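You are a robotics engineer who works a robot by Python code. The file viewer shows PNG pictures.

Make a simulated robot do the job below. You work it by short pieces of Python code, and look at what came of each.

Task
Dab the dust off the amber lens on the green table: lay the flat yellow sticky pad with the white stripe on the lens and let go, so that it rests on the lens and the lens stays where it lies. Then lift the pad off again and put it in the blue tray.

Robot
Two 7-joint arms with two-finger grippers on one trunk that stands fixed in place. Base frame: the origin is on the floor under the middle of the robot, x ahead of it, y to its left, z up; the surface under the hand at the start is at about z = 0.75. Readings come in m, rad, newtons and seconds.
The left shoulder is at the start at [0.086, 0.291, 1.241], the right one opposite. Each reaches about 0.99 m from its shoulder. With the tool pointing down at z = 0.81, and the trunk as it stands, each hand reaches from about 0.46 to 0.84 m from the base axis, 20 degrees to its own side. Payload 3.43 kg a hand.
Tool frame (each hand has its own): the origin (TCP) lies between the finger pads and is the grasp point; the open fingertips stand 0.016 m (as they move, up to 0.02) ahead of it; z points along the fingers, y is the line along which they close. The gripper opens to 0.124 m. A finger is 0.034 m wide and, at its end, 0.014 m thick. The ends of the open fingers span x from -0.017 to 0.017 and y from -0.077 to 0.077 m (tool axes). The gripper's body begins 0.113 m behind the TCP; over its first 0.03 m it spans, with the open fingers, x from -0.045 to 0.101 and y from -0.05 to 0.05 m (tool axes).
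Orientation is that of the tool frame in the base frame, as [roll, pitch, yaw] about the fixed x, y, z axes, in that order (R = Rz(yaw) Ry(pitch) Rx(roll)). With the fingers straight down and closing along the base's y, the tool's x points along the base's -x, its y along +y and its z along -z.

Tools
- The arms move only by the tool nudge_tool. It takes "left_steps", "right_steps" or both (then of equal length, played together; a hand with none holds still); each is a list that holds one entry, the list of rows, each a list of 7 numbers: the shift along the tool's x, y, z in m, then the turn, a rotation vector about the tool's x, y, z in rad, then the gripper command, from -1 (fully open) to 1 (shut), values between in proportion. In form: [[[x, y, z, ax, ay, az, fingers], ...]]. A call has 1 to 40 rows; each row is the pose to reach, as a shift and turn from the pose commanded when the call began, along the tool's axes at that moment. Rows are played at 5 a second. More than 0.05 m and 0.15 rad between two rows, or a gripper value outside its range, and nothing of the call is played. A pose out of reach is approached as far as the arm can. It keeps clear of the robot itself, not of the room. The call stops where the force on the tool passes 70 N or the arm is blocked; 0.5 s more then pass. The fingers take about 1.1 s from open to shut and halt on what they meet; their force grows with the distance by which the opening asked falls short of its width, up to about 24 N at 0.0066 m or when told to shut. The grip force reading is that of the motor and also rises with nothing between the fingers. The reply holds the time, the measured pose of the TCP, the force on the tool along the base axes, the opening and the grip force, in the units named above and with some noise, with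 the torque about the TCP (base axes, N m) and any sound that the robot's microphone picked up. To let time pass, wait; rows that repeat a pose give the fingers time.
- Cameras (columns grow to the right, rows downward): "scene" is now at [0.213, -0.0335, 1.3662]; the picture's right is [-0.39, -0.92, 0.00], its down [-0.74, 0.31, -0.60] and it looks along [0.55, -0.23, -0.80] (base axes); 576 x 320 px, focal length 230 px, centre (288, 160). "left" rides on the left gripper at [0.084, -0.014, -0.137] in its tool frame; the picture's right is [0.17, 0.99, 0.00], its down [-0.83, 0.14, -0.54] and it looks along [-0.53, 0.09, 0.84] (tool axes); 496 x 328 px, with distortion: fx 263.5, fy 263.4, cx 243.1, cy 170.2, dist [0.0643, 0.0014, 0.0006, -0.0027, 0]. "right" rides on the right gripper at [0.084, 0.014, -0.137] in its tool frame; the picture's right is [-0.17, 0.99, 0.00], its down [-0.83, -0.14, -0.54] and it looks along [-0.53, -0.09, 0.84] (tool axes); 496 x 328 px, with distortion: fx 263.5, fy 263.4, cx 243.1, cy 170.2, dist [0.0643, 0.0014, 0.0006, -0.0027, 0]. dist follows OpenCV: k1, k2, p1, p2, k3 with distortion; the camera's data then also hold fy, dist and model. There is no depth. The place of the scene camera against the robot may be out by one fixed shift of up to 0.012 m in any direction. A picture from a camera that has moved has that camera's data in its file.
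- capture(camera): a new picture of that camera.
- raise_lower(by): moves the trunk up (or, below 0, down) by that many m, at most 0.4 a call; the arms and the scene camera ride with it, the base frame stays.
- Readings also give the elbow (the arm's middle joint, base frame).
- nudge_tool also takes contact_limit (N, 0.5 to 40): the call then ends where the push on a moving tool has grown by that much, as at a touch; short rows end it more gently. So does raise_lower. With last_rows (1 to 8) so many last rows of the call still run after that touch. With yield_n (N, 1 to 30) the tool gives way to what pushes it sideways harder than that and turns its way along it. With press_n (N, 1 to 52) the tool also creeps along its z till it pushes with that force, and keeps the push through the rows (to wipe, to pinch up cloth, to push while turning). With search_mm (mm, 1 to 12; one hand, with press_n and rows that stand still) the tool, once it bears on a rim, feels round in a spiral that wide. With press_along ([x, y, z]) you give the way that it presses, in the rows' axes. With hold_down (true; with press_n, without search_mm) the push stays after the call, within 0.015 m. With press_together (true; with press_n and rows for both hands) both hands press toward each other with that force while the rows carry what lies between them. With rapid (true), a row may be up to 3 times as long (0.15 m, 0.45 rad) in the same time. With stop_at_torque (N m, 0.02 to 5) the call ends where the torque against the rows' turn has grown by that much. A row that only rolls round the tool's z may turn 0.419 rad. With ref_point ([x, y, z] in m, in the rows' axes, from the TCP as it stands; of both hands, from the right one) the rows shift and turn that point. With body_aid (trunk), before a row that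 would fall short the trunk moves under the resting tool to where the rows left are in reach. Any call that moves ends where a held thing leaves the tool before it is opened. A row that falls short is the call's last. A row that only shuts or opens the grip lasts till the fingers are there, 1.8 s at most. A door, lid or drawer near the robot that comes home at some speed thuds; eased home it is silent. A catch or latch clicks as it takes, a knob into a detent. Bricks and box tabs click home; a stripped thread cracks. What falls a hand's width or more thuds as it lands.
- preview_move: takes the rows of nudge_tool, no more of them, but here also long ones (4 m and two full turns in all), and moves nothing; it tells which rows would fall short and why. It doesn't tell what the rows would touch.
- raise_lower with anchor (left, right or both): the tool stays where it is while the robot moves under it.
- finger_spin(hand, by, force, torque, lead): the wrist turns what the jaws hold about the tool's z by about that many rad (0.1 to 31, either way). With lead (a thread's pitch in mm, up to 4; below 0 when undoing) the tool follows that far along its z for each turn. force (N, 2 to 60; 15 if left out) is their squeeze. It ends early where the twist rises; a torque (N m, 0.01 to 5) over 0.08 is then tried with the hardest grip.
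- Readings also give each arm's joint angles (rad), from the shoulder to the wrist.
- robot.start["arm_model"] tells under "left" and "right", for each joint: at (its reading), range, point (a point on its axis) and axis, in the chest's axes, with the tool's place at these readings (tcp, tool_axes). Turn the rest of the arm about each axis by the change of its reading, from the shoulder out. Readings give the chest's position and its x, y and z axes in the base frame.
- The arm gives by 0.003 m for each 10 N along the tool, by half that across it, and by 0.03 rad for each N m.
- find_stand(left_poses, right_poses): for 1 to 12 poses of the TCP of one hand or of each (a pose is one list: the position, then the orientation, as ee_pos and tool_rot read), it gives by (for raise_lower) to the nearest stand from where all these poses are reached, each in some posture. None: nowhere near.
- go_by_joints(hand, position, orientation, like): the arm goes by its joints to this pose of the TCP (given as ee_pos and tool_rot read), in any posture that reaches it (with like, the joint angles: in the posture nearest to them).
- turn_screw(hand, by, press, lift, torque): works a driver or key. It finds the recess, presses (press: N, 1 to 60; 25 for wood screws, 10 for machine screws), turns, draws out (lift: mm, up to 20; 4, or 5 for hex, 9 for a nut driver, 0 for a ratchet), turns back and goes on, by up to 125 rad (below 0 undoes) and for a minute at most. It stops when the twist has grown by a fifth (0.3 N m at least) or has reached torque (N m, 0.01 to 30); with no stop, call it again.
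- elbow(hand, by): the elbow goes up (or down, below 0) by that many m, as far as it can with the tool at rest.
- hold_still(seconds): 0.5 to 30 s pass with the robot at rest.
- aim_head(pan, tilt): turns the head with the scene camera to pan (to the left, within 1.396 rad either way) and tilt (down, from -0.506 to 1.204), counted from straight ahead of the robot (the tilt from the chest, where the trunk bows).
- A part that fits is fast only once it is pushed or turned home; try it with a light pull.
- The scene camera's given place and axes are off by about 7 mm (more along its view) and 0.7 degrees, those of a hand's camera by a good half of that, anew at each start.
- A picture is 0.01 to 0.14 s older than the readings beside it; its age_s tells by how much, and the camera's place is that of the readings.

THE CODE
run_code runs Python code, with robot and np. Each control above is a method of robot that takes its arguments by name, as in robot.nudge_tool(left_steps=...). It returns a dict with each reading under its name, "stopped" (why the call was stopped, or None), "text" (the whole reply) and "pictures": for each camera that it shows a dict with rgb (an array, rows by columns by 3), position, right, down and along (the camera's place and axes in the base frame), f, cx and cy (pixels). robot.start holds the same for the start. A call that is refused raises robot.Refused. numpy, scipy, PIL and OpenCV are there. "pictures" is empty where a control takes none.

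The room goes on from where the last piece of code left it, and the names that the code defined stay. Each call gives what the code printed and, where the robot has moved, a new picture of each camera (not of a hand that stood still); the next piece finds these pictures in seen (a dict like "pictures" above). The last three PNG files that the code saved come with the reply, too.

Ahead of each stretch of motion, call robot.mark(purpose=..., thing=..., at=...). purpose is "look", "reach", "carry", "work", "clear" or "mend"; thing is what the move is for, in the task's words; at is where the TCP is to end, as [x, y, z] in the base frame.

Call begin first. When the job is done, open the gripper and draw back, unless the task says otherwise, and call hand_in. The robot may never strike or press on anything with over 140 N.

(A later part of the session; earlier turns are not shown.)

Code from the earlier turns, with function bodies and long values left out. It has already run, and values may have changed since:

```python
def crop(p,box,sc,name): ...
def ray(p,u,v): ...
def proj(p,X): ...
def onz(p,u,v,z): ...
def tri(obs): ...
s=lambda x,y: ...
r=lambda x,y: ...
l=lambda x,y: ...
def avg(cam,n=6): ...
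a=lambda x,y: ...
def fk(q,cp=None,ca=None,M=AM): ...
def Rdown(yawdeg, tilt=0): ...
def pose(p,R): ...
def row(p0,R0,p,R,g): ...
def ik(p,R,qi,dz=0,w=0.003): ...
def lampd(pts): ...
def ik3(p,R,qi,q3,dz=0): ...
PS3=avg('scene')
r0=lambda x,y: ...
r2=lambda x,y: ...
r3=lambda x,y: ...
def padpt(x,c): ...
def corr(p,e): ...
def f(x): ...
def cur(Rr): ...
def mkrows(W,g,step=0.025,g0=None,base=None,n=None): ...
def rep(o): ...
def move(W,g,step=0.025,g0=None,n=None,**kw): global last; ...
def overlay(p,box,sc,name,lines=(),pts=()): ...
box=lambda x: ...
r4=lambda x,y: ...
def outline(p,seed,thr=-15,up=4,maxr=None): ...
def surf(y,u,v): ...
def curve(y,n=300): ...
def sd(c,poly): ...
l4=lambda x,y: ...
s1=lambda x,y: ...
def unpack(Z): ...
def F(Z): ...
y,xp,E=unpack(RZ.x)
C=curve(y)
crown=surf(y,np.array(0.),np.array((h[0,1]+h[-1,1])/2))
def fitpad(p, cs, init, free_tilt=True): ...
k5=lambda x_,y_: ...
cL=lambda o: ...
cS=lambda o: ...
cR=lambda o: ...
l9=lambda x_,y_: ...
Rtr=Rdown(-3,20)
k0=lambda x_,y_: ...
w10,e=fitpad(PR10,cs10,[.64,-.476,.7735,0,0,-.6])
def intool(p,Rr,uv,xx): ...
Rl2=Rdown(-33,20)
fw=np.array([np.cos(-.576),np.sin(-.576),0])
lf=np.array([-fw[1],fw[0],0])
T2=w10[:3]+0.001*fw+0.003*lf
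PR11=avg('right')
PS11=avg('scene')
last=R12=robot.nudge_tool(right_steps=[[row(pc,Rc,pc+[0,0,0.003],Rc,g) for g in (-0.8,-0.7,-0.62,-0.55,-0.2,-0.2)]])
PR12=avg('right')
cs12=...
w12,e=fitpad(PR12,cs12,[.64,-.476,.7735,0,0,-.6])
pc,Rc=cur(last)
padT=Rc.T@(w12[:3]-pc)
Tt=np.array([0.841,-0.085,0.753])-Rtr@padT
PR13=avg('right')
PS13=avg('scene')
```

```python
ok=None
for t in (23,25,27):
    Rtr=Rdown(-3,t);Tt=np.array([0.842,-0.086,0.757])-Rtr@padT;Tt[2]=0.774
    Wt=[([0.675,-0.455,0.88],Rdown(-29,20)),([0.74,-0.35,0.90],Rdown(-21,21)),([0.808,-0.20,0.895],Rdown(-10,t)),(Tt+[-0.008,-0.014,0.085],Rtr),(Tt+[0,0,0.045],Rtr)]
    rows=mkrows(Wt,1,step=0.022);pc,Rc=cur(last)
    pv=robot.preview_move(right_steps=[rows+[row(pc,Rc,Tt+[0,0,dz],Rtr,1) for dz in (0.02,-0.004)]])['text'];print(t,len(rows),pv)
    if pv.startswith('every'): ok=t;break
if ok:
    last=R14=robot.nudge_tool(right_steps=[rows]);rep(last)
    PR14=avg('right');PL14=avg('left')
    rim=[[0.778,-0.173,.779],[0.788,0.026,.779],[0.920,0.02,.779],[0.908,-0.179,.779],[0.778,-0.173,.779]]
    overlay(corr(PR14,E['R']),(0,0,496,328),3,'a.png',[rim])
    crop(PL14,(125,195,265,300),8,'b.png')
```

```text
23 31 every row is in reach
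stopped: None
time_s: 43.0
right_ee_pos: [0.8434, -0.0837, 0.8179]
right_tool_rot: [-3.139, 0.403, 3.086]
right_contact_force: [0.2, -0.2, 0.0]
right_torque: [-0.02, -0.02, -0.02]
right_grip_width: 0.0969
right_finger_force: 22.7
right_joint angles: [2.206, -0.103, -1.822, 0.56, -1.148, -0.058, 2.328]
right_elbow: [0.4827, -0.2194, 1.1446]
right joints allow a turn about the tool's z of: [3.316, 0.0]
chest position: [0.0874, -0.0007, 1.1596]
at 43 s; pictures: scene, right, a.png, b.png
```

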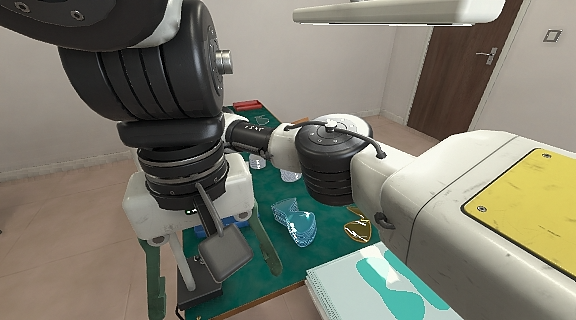

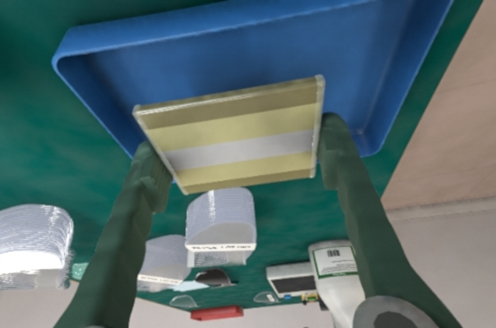

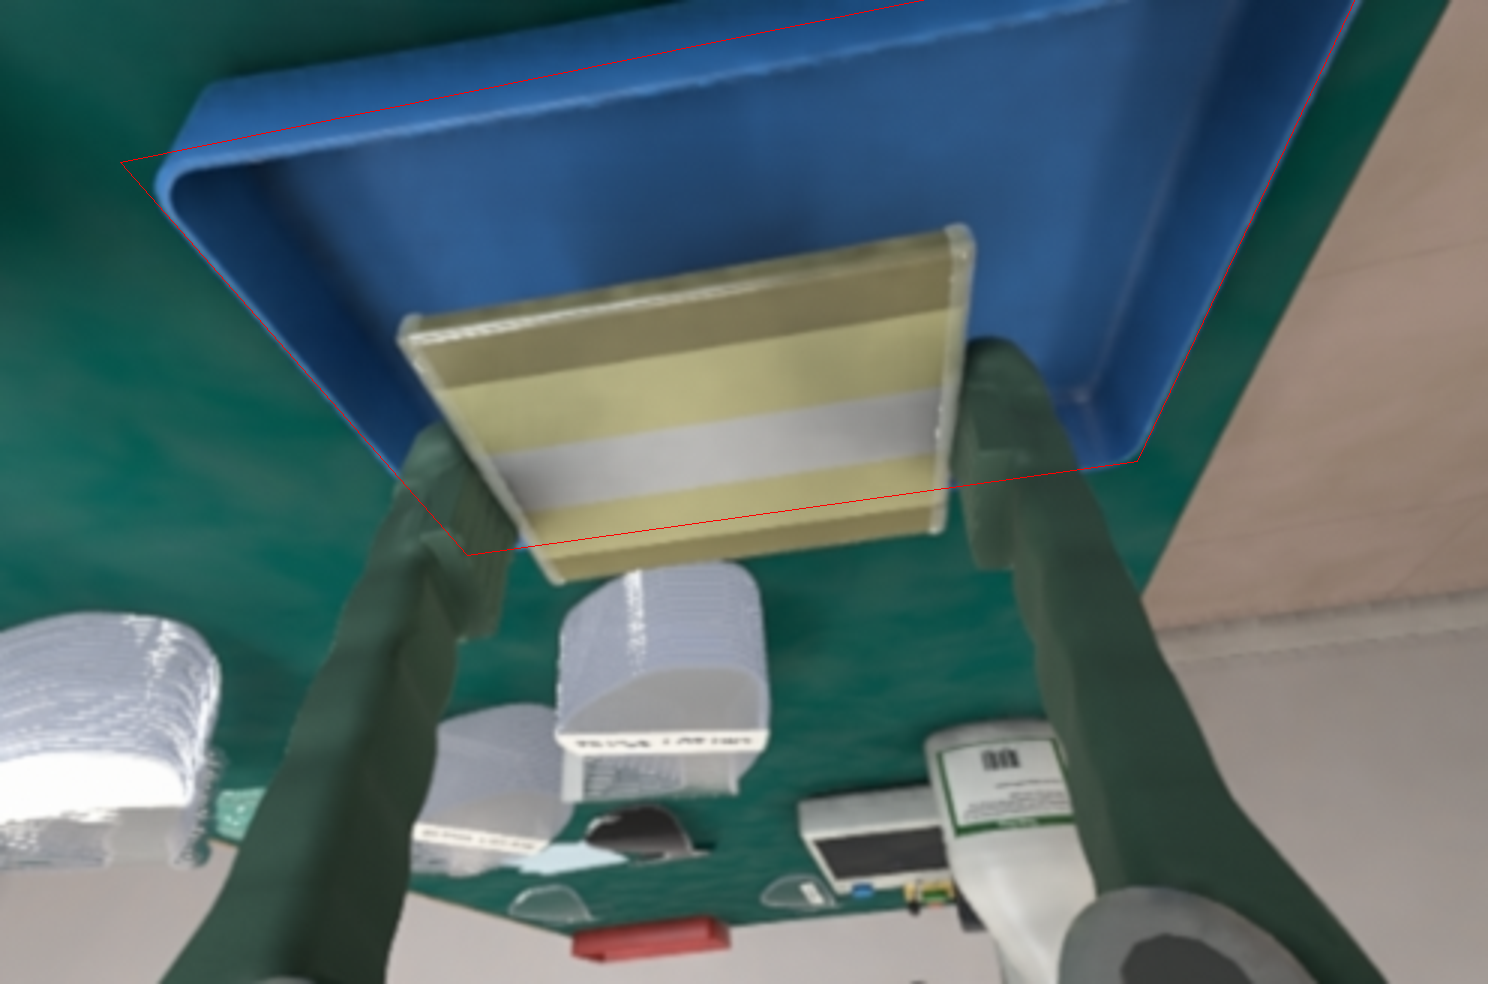

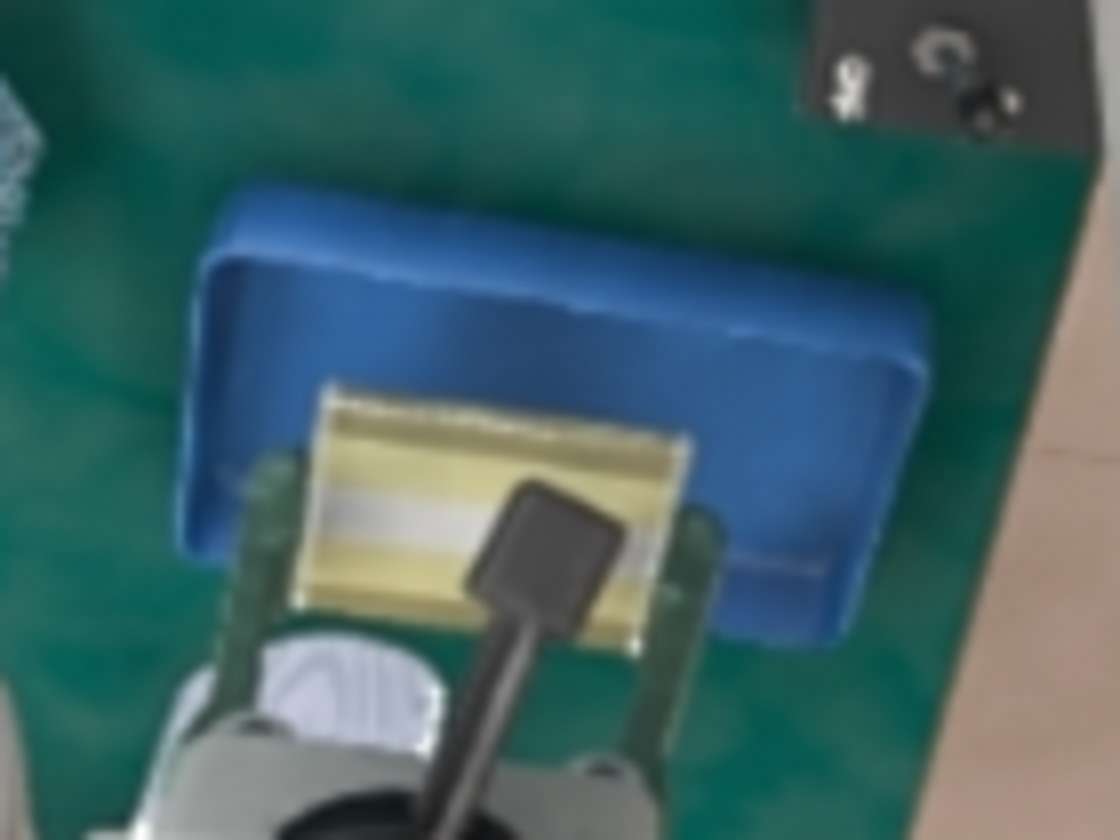

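```python
p14=corr(PR14,E['R'])
print('near rim',[onz(p14,u/3-.5,v/3-.5,0.779).round(3) for u,v in [(230,165),(650,92),(1100,8)]])
pc,Rc=cur(last);print('pad',(pc+Rc@padT).round(4))
Tt=np.array([0.849,-0.083,0.774])
rows=[row(pc,Rc,np.r_[Tt[:2],z],Rtr,1) for z in (0.811,0.804,0.797,0.790,0.784,0.780,0.777,0.7755,0.7742,0.773,0.772,0.771,0.770,0.769)]
pv=robot.preview_move(right_steps=[rows])['text'];print(pv)
if pv.startswith('every'):
    robot.mark(purpose="carry",thing="yellow sticky pad into the blue tray",at=Tt.tolist())
    last=R15=robot.nudge_tool(right_steps=[rows],contact_limit=2.2);rep(last)
    PR15=avg('right');PL15=avg('left');crop(PR15,(0,0,496,328),3,'a.png');crop(PL15,(125,195,265,300),8,'b.png')
```

```text
near rim [array([ 0.782, -0.157,  0.779]), array([ 0.785, -0.085,  0.779]), array([ 0.791, -0.013,  0.779])]
pad [ 0.8424 -0.0859  0.8006]
every row is in reach
stopped: stopped in row 9 (right hand): the force on the tool changed by as much as was asked; the commanded pose now lies on the row's line, as far along as the tool got
time_s: 47.9
right_ee_pos: [0.8497, -0.0847, 0.7755]
right_tool_rot: [-3.14, 0.401, 3.093]
right_contact_force: [0.3, -0.3, 0.9]
right_torque: [0.0, -0.03, 0.03]
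right_grip_width: 0.0969
right_finger_force: 22.5
right_joint angles: [1.901, -0.087, -0.831, 0.459, -1.025, -0.922, 1.613]
right_elbow: [0.475, -0.232, 1.0601]
right joints allow a turn about the tool's z of: [3.142, -3.142]
chest position: [0.0863, -0.0003, 1.1604]
stopped in row 9 (right hand): the force on the tool changed by as much as was asked; the commanded pose now lies on the row's line, as far along as the tool got
at 48 s; pictures: scene, right, a.png, b.png
```

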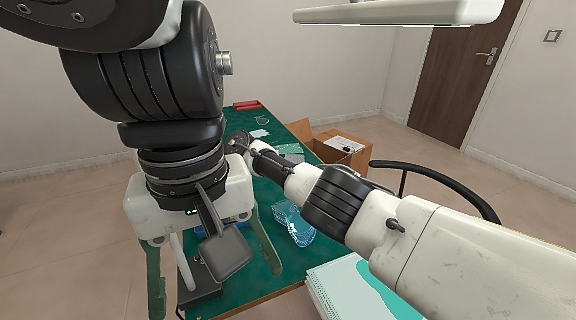

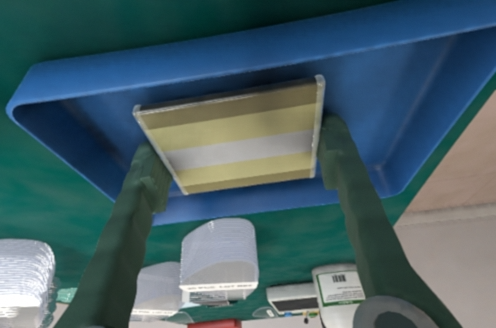

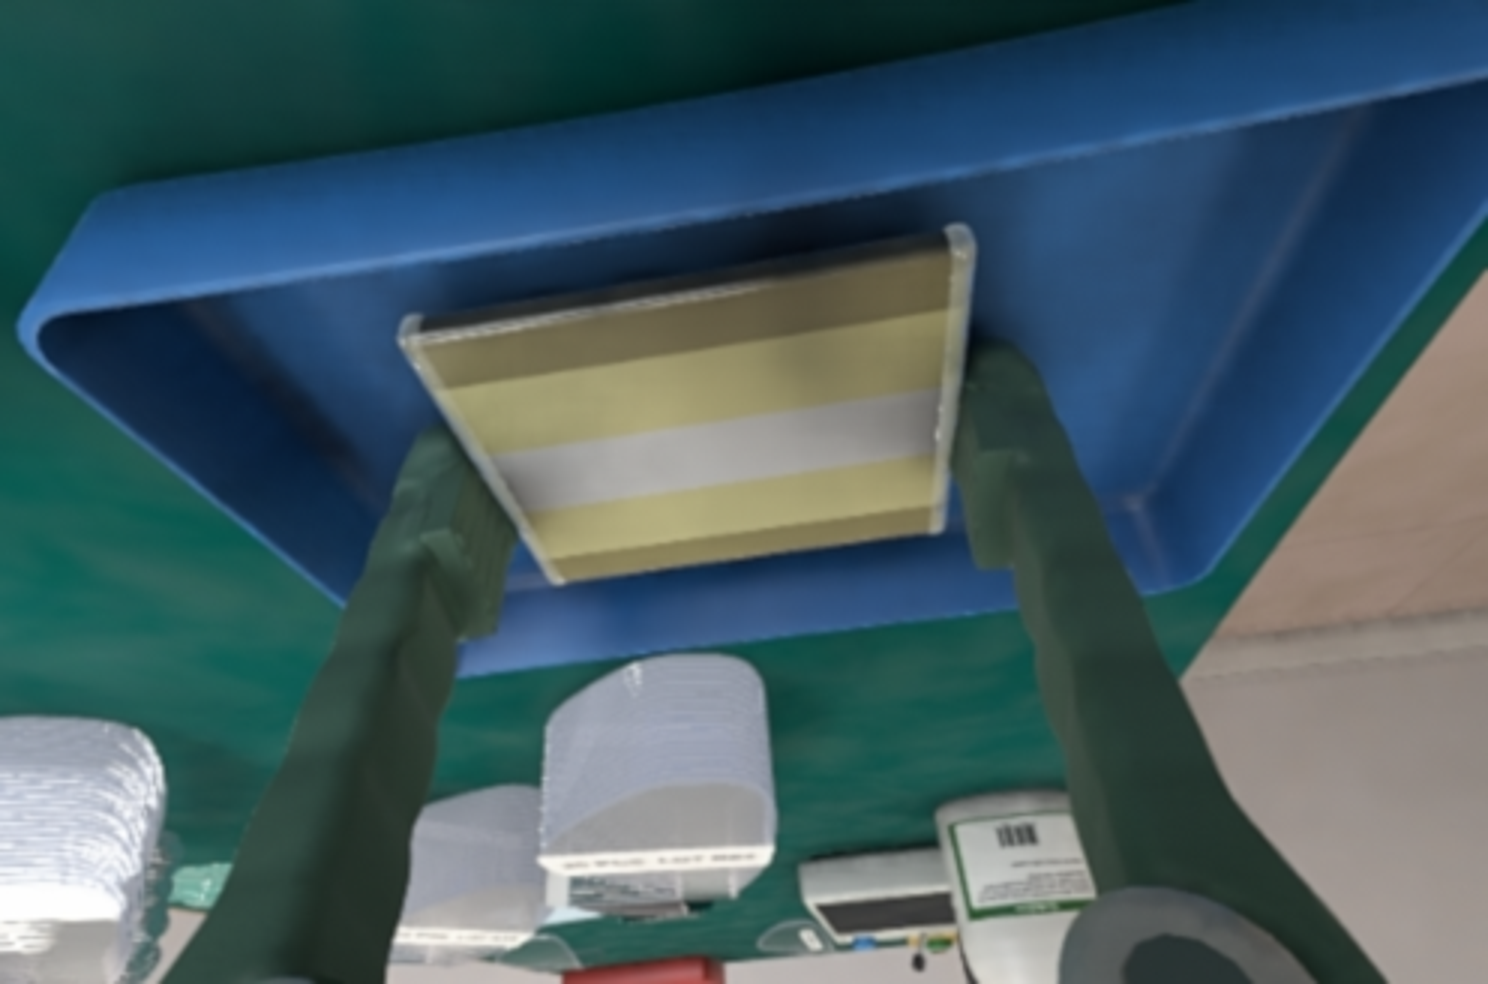

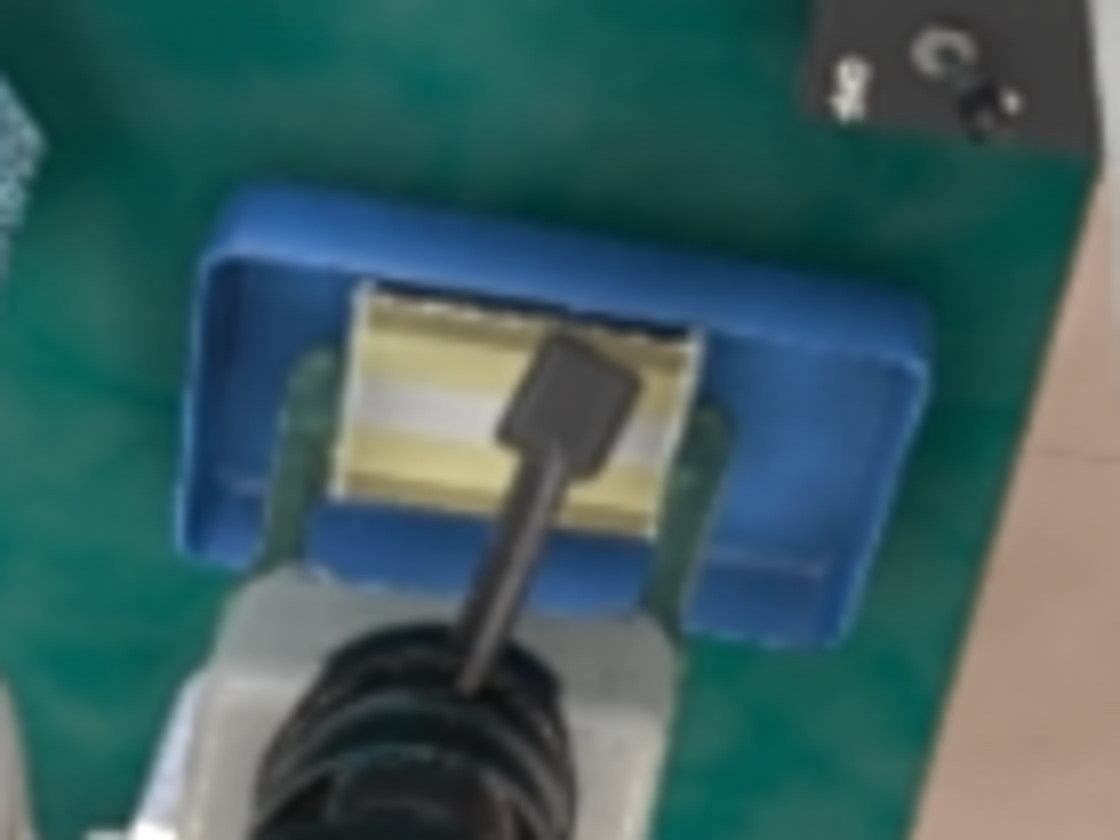

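```python
pc,Rc=cur(last);End=np.array([0.80,-0.13,0.895])
up=mkrows([(pc+[-0.008,0,0.05],Rc),(End,Rdown(-6,23))],-0.8,step=0.02)
for i,r_ in enumerate(up):
    if i>=len(up)//2: r_[6]=-1.
rows=[[0,0,0,0,0,0,-0.6],[0,0,0,0,0,0,-0.8]]+up
pv=robot.preview_move(right_steps=[rows])['text'];print(pv)
if pv.startswith('every'):
    robot.mark(purpose="clear",thing="yellow sticky pad in the blue tray",at=End.tolist())
    last=robot.nudge_tool(right_steps=[rows]);rep(last)
    PL16=avg('left');PS16=avg('scene');crop(PL16,(125,195,265,300),8,'a.png')
    overlay(corr(PS16,E['S']),(230,130,400,270),6,'b.png',[C]);crop(PS3,(230,130,400,270),6,'c.png')
```

```text
every row is in reach
stopped: None
time_s: 51.3
right_ee_pos: [0.8001, -0.1301, 0.8947]
right_tool_rot: [3.134, 0.399, 3.034]
right_contact_force: [-0.7, 0.2, 0.2]
right_torque: [-0.01, -0.02, -0.02]
right_grip_width: 0.1241
right_finger_force: 0.0
right_joint angles: [1.695, -0.269, 0.237, 0.981, -1.457, -1.965, 1.522]
right_elbow: [0.4471, -0.1922, 0.9972]
right joints allow a turn about the tool's z of: [3.665, -4.538]
chest position: [0.0862, -0.0003, 1.1606]
at 51 s; pictures: scene, right, a.png, b.png, c.png
```

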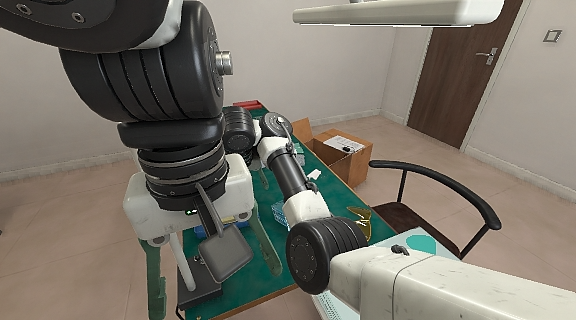

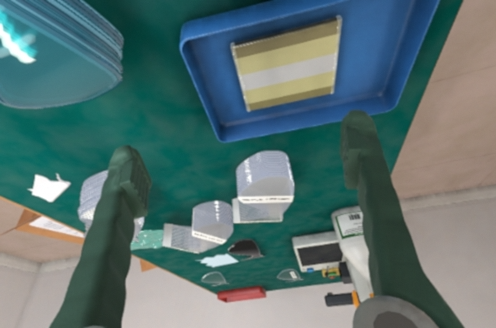

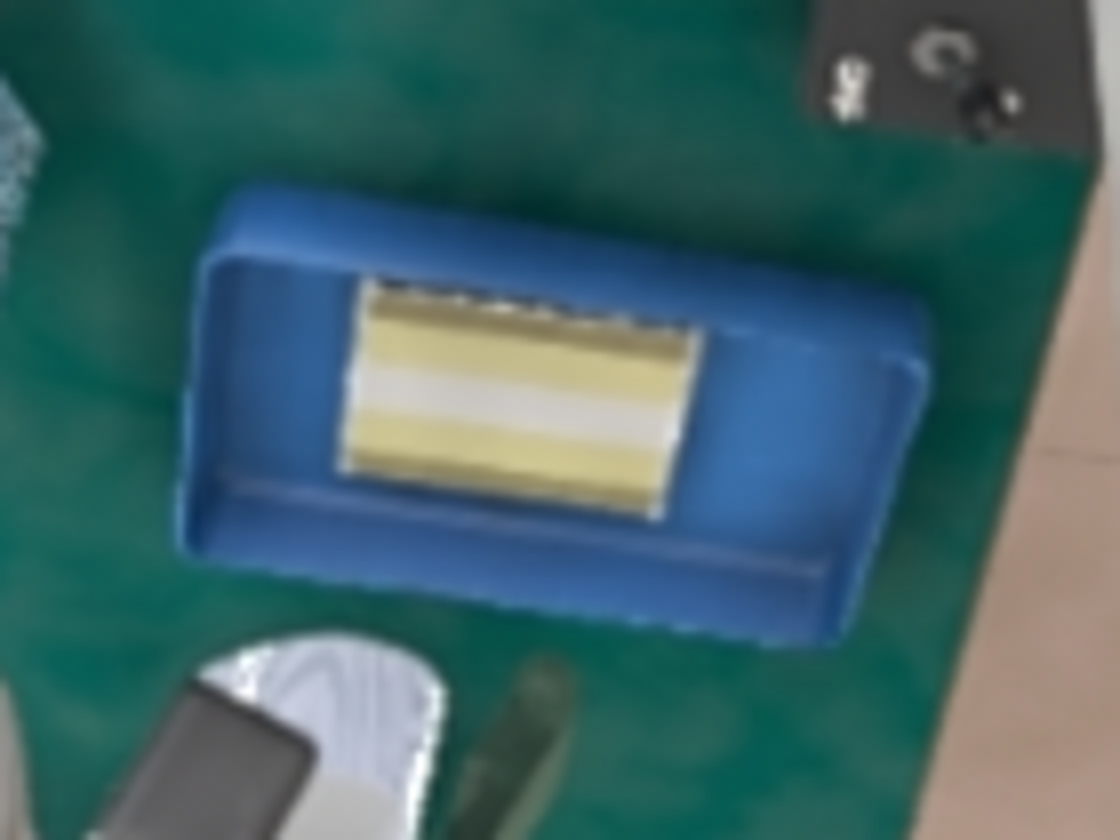

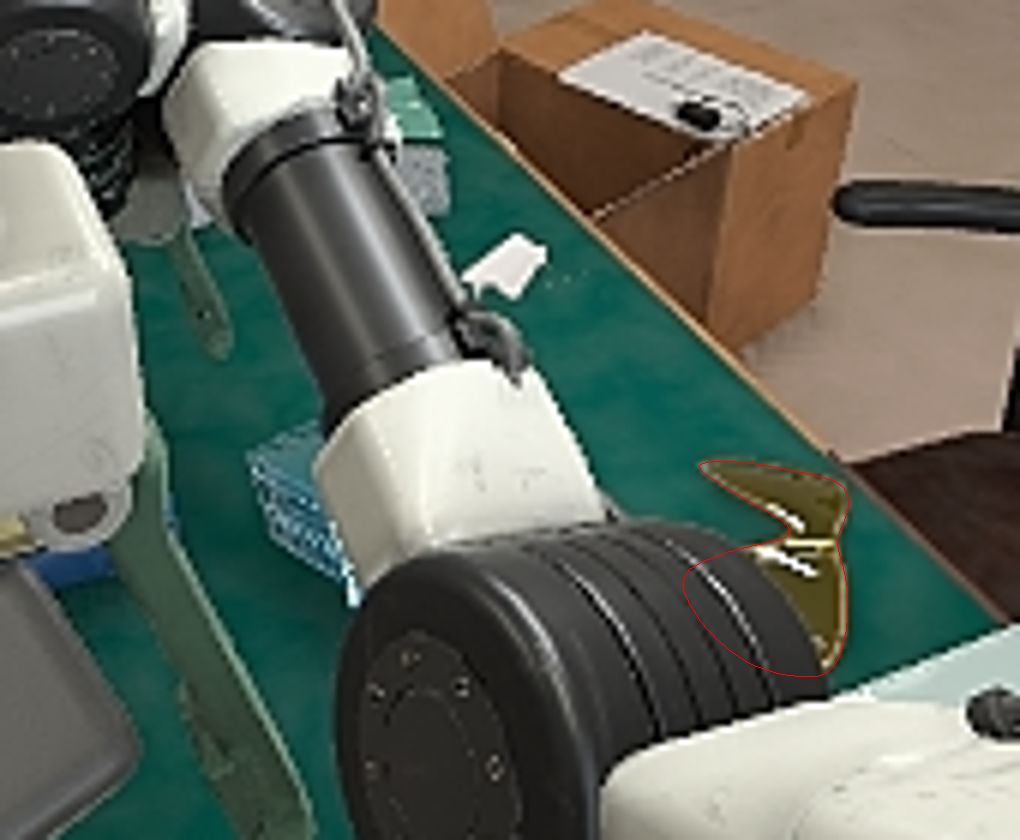

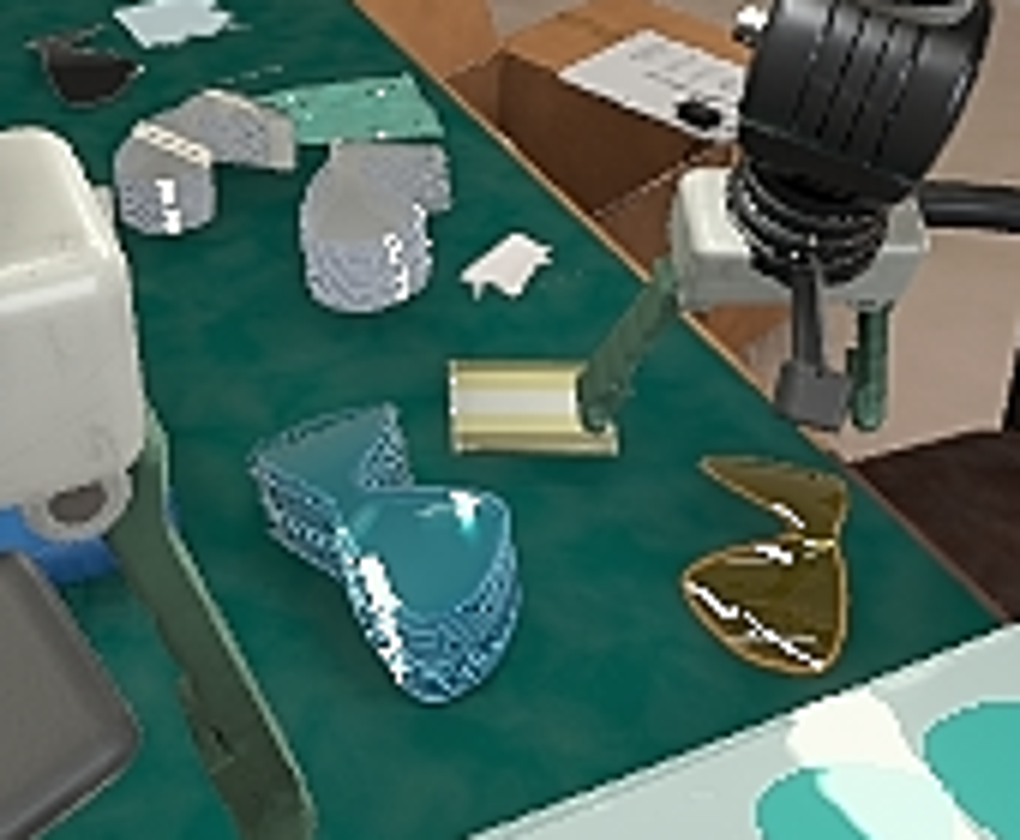

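Request:
hand_in()

```text
Handed in.
```

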